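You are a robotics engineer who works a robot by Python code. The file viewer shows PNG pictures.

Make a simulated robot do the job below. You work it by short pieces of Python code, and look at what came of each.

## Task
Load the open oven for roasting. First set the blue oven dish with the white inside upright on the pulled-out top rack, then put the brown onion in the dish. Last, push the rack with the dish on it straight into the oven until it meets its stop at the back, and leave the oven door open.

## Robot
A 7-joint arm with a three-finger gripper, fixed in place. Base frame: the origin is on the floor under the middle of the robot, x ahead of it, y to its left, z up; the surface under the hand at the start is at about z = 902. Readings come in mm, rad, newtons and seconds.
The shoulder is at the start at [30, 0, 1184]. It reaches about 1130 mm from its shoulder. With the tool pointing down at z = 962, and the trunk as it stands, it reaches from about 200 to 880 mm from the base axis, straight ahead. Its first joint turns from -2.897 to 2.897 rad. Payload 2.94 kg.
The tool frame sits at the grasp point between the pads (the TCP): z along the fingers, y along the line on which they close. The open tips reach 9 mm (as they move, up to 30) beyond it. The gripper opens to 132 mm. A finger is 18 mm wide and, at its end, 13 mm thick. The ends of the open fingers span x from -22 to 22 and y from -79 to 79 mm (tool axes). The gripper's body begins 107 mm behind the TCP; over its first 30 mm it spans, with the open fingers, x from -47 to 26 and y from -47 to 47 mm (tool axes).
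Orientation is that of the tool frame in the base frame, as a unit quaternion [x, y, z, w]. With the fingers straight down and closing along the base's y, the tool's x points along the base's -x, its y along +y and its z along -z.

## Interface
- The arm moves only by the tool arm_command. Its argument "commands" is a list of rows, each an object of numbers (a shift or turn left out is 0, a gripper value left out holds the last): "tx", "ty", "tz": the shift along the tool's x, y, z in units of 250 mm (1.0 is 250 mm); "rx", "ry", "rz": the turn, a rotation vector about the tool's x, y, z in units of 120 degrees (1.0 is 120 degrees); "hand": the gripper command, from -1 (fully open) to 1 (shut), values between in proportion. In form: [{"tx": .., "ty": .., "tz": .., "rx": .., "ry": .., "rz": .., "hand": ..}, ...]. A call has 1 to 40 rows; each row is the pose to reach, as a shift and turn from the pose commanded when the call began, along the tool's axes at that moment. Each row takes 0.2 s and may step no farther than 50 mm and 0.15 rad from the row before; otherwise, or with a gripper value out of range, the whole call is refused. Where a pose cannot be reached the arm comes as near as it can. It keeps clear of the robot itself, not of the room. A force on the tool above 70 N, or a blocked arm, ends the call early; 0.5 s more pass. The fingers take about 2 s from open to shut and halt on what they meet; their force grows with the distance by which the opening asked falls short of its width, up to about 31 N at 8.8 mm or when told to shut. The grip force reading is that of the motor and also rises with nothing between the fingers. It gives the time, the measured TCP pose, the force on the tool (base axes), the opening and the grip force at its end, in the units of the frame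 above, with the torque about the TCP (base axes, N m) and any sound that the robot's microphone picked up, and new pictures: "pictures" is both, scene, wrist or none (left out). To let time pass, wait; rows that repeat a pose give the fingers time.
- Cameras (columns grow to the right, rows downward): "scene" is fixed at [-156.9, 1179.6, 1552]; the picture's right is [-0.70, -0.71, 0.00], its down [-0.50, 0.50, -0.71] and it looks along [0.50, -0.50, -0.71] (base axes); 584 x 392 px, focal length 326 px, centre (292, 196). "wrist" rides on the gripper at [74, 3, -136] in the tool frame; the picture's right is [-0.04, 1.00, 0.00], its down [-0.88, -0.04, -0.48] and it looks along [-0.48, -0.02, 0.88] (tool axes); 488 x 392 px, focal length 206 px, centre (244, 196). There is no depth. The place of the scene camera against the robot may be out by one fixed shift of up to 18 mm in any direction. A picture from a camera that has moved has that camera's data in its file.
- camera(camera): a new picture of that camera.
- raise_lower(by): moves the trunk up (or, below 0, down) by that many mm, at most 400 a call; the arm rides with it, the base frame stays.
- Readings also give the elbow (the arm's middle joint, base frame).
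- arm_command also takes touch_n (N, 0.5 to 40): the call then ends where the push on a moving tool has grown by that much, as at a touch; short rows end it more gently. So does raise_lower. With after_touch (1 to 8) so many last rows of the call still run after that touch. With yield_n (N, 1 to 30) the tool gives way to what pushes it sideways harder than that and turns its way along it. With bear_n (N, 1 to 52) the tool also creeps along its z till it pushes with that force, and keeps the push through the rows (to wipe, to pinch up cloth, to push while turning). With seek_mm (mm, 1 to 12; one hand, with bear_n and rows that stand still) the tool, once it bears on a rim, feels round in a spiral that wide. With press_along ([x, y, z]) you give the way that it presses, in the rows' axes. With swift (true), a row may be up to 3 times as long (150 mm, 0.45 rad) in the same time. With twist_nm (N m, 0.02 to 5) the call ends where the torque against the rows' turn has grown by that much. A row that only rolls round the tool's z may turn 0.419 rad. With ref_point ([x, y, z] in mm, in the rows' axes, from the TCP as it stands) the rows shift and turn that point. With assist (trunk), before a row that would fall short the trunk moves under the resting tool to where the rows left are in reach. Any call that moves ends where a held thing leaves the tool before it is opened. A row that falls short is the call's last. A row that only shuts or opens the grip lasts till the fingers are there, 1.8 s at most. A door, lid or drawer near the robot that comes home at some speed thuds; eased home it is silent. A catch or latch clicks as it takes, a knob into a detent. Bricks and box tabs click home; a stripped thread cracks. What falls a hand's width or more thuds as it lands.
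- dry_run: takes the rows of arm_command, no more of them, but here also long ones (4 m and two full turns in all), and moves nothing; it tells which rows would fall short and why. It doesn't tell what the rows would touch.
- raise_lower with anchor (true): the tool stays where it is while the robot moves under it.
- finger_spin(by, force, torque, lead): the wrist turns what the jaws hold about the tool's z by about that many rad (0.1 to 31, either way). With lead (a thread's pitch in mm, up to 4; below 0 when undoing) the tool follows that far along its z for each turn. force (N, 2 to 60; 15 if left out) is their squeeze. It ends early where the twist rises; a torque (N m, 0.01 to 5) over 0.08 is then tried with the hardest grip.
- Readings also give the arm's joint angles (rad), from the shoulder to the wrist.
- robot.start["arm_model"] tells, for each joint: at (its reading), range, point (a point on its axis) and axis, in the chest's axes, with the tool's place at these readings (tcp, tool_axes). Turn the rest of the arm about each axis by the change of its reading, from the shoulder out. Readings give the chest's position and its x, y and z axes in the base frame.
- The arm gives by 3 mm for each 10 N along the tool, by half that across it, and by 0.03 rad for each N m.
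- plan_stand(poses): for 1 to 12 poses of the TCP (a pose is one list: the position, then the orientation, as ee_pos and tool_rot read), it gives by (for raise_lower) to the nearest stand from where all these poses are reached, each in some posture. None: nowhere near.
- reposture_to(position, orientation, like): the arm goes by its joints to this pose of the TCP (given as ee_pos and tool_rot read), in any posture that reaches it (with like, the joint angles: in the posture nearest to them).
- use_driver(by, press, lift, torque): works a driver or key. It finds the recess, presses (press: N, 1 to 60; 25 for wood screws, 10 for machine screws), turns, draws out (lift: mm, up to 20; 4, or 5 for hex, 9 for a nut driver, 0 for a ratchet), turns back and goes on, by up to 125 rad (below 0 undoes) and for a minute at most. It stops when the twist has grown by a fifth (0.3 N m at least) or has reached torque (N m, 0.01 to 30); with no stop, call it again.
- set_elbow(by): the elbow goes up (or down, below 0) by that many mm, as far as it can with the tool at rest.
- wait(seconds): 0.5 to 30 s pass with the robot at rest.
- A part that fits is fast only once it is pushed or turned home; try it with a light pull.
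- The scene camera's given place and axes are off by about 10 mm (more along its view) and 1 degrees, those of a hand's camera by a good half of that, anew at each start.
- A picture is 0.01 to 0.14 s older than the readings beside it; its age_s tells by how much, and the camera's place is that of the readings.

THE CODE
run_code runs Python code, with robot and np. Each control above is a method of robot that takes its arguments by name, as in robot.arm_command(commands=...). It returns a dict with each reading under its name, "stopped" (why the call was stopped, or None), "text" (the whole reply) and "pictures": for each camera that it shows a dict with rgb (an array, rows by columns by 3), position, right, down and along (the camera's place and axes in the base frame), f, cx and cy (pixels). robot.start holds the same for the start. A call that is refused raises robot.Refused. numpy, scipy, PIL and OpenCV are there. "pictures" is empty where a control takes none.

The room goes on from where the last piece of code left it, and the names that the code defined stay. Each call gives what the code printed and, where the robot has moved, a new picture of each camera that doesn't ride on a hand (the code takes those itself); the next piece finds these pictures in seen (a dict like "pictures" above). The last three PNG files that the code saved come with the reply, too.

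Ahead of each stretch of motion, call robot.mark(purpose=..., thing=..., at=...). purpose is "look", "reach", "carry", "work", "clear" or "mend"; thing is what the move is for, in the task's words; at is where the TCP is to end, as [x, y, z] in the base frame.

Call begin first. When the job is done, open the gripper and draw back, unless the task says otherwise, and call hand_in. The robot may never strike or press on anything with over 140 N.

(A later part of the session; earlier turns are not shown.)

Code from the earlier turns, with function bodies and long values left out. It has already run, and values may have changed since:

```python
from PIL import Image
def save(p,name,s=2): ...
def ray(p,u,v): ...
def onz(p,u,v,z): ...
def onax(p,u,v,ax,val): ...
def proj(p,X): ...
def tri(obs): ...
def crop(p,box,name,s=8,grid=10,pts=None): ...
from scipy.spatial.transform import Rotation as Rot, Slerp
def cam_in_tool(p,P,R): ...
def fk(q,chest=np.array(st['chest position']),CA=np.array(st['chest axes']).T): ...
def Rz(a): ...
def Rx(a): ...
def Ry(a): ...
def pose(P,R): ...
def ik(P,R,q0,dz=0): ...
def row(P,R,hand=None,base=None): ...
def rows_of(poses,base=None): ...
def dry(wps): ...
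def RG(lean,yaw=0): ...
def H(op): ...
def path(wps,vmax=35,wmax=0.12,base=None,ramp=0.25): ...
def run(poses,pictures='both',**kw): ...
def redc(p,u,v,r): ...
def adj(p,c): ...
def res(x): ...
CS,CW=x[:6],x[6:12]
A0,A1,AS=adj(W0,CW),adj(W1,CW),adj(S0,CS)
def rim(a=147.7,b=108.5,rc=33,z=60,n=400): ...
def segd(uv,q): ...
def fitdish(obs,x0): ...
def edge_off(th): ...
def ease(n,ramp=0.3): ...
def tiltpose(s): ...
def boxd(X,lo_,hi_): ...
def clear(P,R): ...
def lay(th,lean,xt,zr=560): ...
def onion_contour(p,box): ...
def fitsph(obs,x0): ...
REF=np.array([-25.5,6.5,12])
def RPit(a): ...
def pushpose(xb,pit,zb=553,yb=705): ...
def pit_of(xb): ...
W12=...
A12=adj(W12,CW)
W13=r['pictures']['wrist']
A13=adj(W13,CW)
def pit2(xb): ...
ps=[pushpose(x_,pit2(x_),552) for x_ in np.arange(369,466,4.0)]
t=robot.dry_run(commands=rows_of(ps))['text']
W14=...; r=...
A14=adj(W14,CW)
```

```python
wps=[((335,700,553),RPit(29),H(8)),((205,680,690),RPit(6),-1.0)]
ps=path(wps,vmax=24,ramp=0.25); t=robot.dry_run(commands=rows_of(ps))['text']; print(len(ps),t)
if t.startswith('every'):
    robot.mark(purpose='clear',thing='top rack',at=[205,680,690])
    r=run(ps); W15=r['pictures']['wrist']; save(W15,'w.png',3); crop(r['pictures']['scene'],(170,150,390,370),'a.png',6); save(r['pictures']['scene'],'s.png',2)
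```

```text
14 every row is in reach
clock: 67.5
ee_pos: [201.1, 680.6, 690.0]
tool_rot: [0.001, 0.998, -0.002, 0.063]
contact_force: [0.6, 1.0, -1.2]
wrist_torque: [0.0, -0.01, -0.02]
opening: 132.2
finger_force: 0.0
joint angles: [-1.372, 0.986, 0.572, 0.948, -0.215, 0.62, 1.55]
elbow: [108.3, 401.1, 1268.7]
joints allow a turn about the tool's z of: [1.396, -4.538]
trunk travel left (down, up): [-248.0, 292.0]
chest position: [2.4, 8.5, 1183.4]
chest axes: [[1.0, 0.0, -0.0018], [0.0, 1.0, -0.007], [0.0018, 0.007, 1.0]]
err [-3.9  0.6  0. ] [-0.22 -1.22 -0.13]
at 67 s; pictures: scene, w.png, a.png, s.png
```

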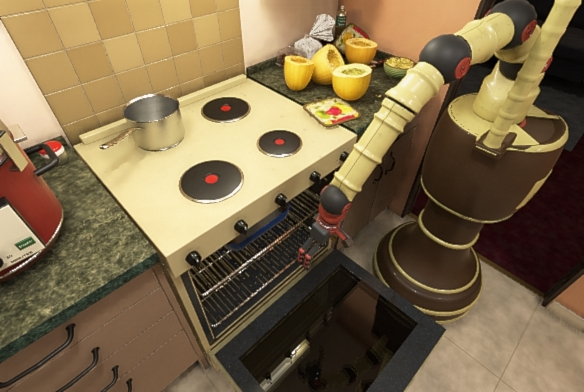

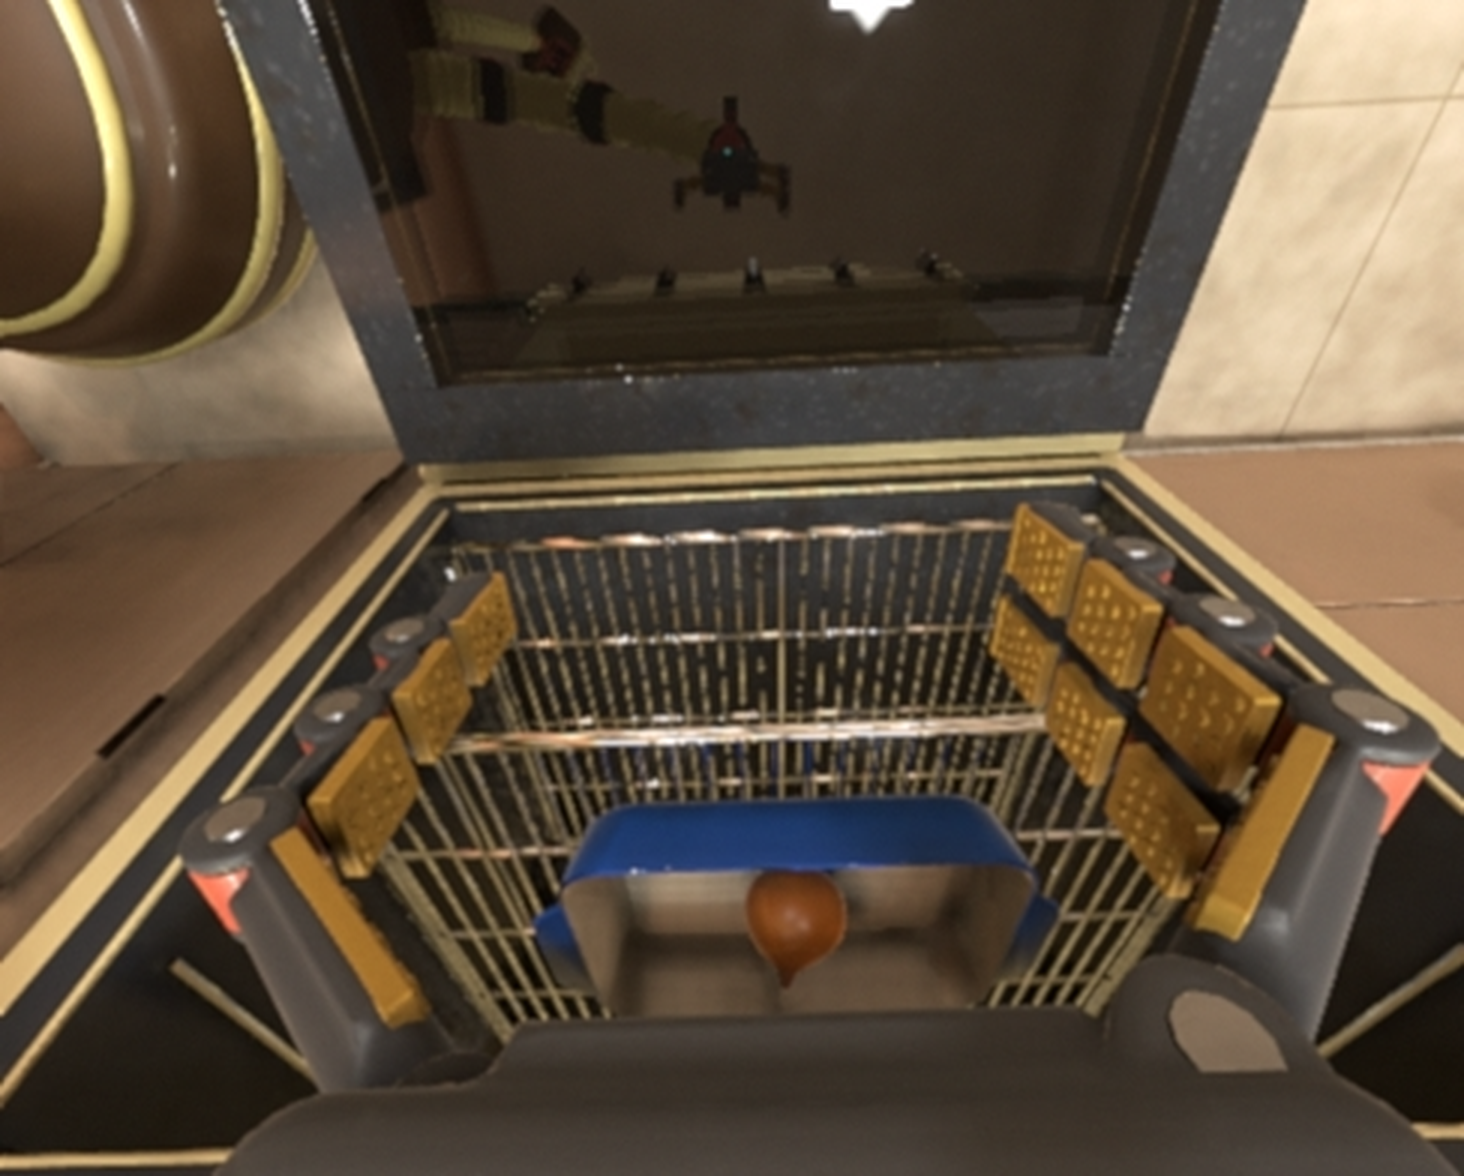

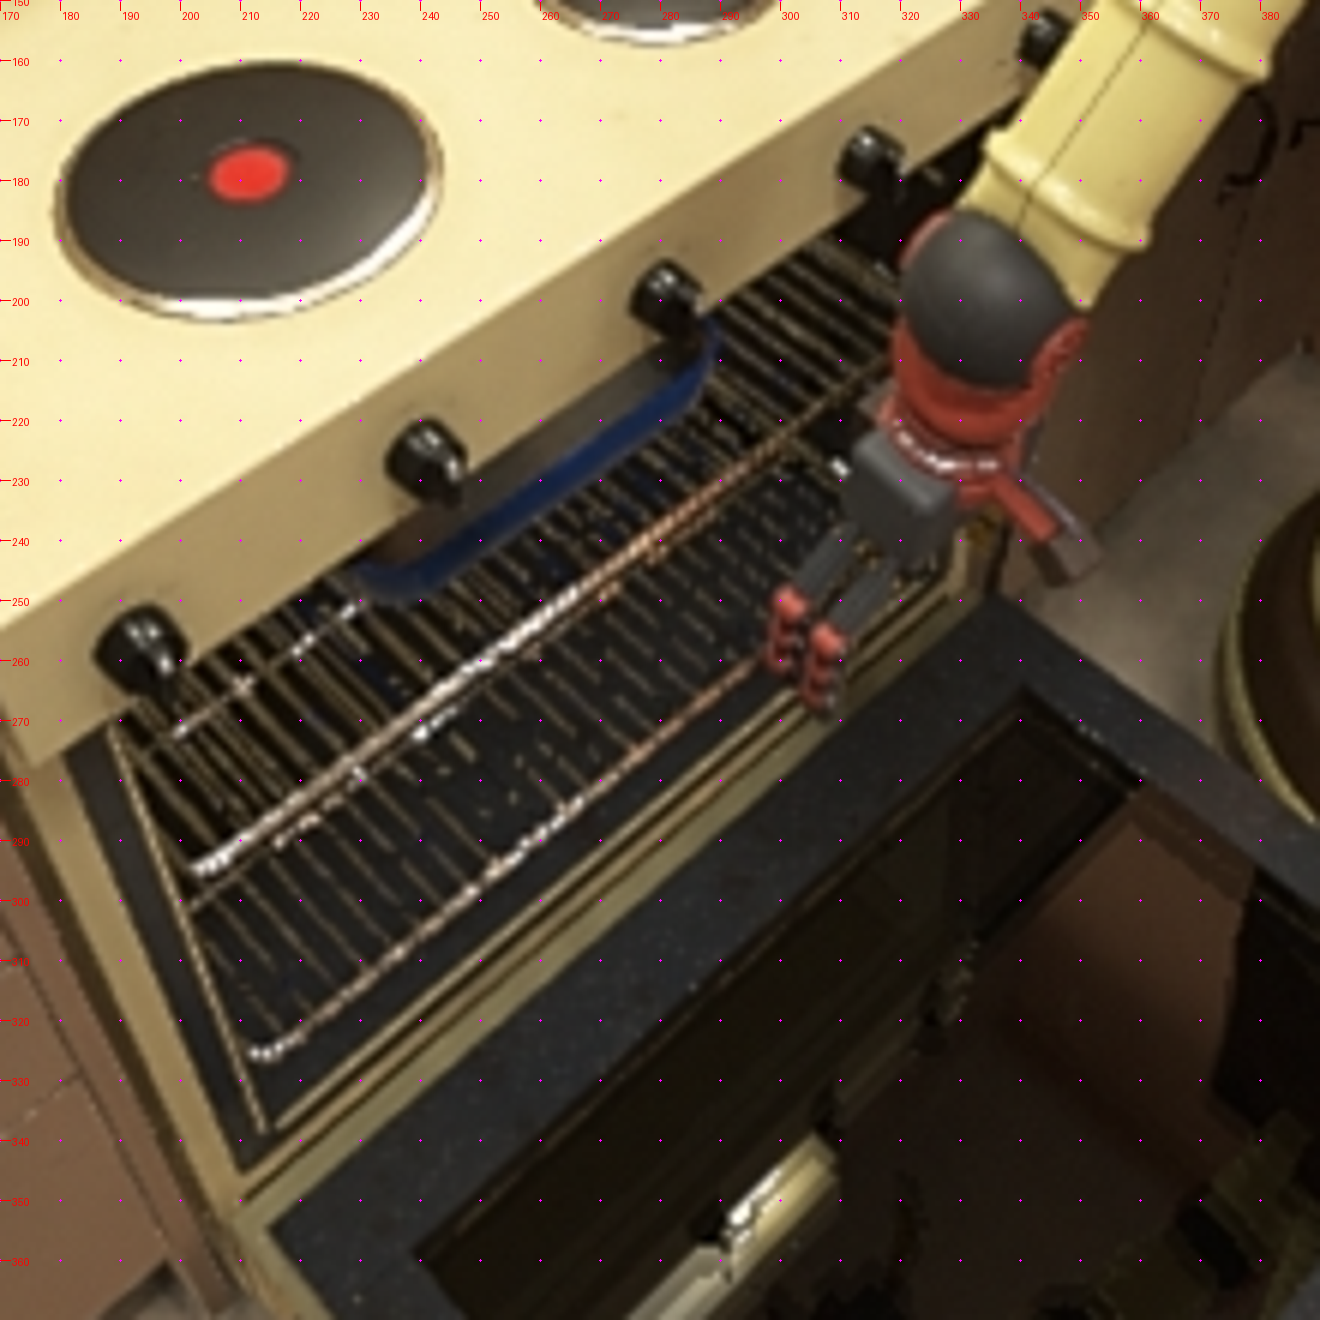

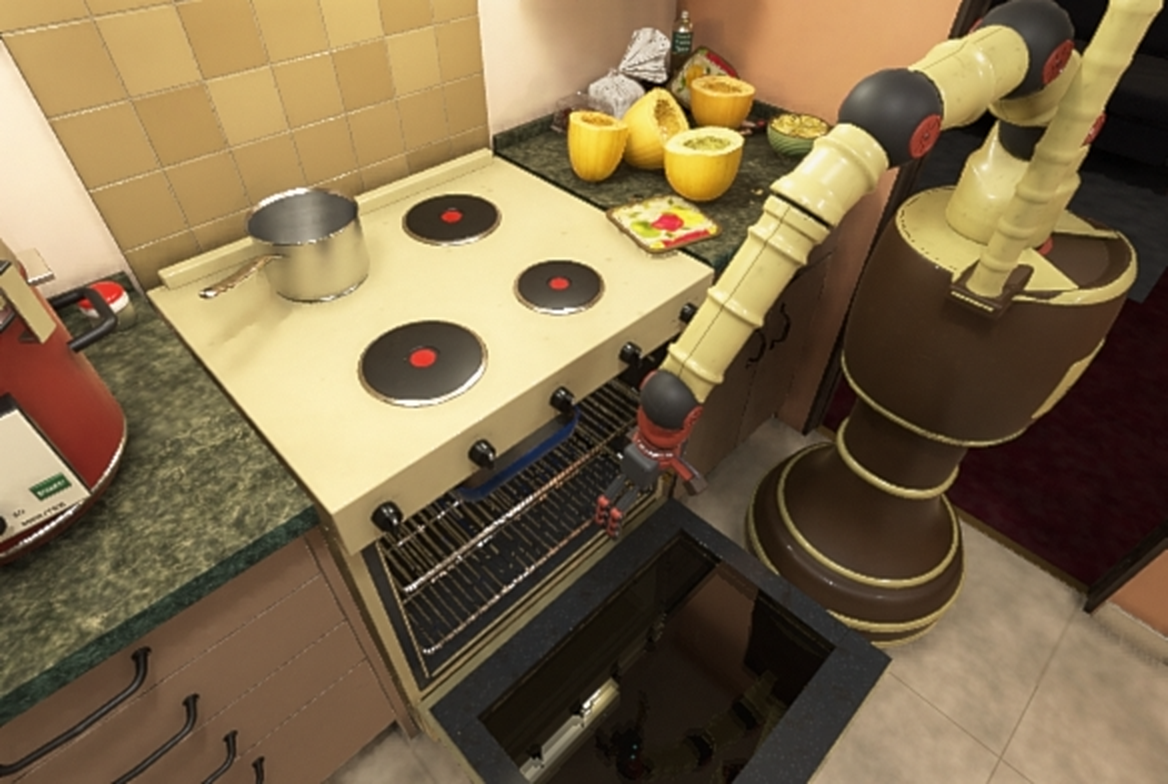

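```python
robot.wait(seconds=0.7); Wa=robot.camera(camera='wrist')['pictures']['wrist']
def oc(p):
    im=p['rgb'][285:335,240:292].astype(float); m=(im[...,1]/(im[...,0]+1)<0.6)&(im[...,0]>40); yy,xx=np.nonzero(m); return xx.mean().round(2),yy.mean().round(2),m.sum()
print(oc(W15),oc(Wa)); A15=adj(Wa,CW)
print('top bar',onz(A15,260,729/3,552).round(),'lower bar',onz(A15,260,534/3,305).round())
im=np.hstack([p['rgb'][255:345,170:360] for p in (W15,Wa)]); Image.fromarray(im).resize((1520,360),Image.BICUBIC).save('a.png')
```

```text
(np.float64(24.61), np.float64(21.31), np.int64(752)) (np.float64(24.75), np.float64(21.34), np.int64(770))
top bar [408. 695. 552.] lower bar [412. 712. 305.]
at 68 s; pictures: scene, a.png
```

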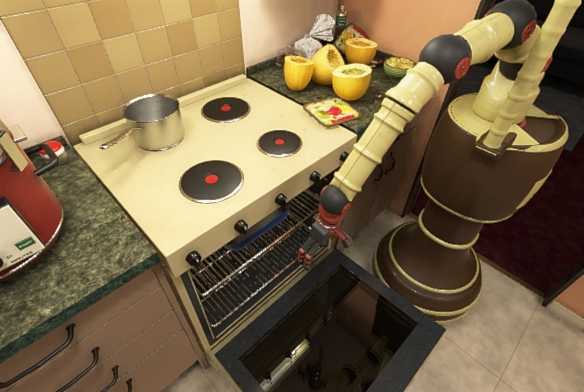

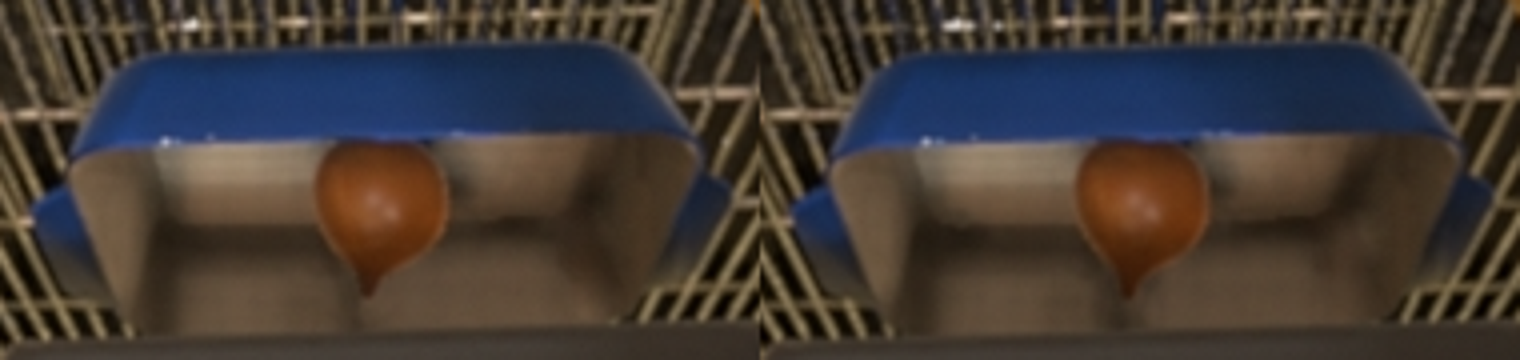

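Request:
hand_in()

```text
Handed in.
```

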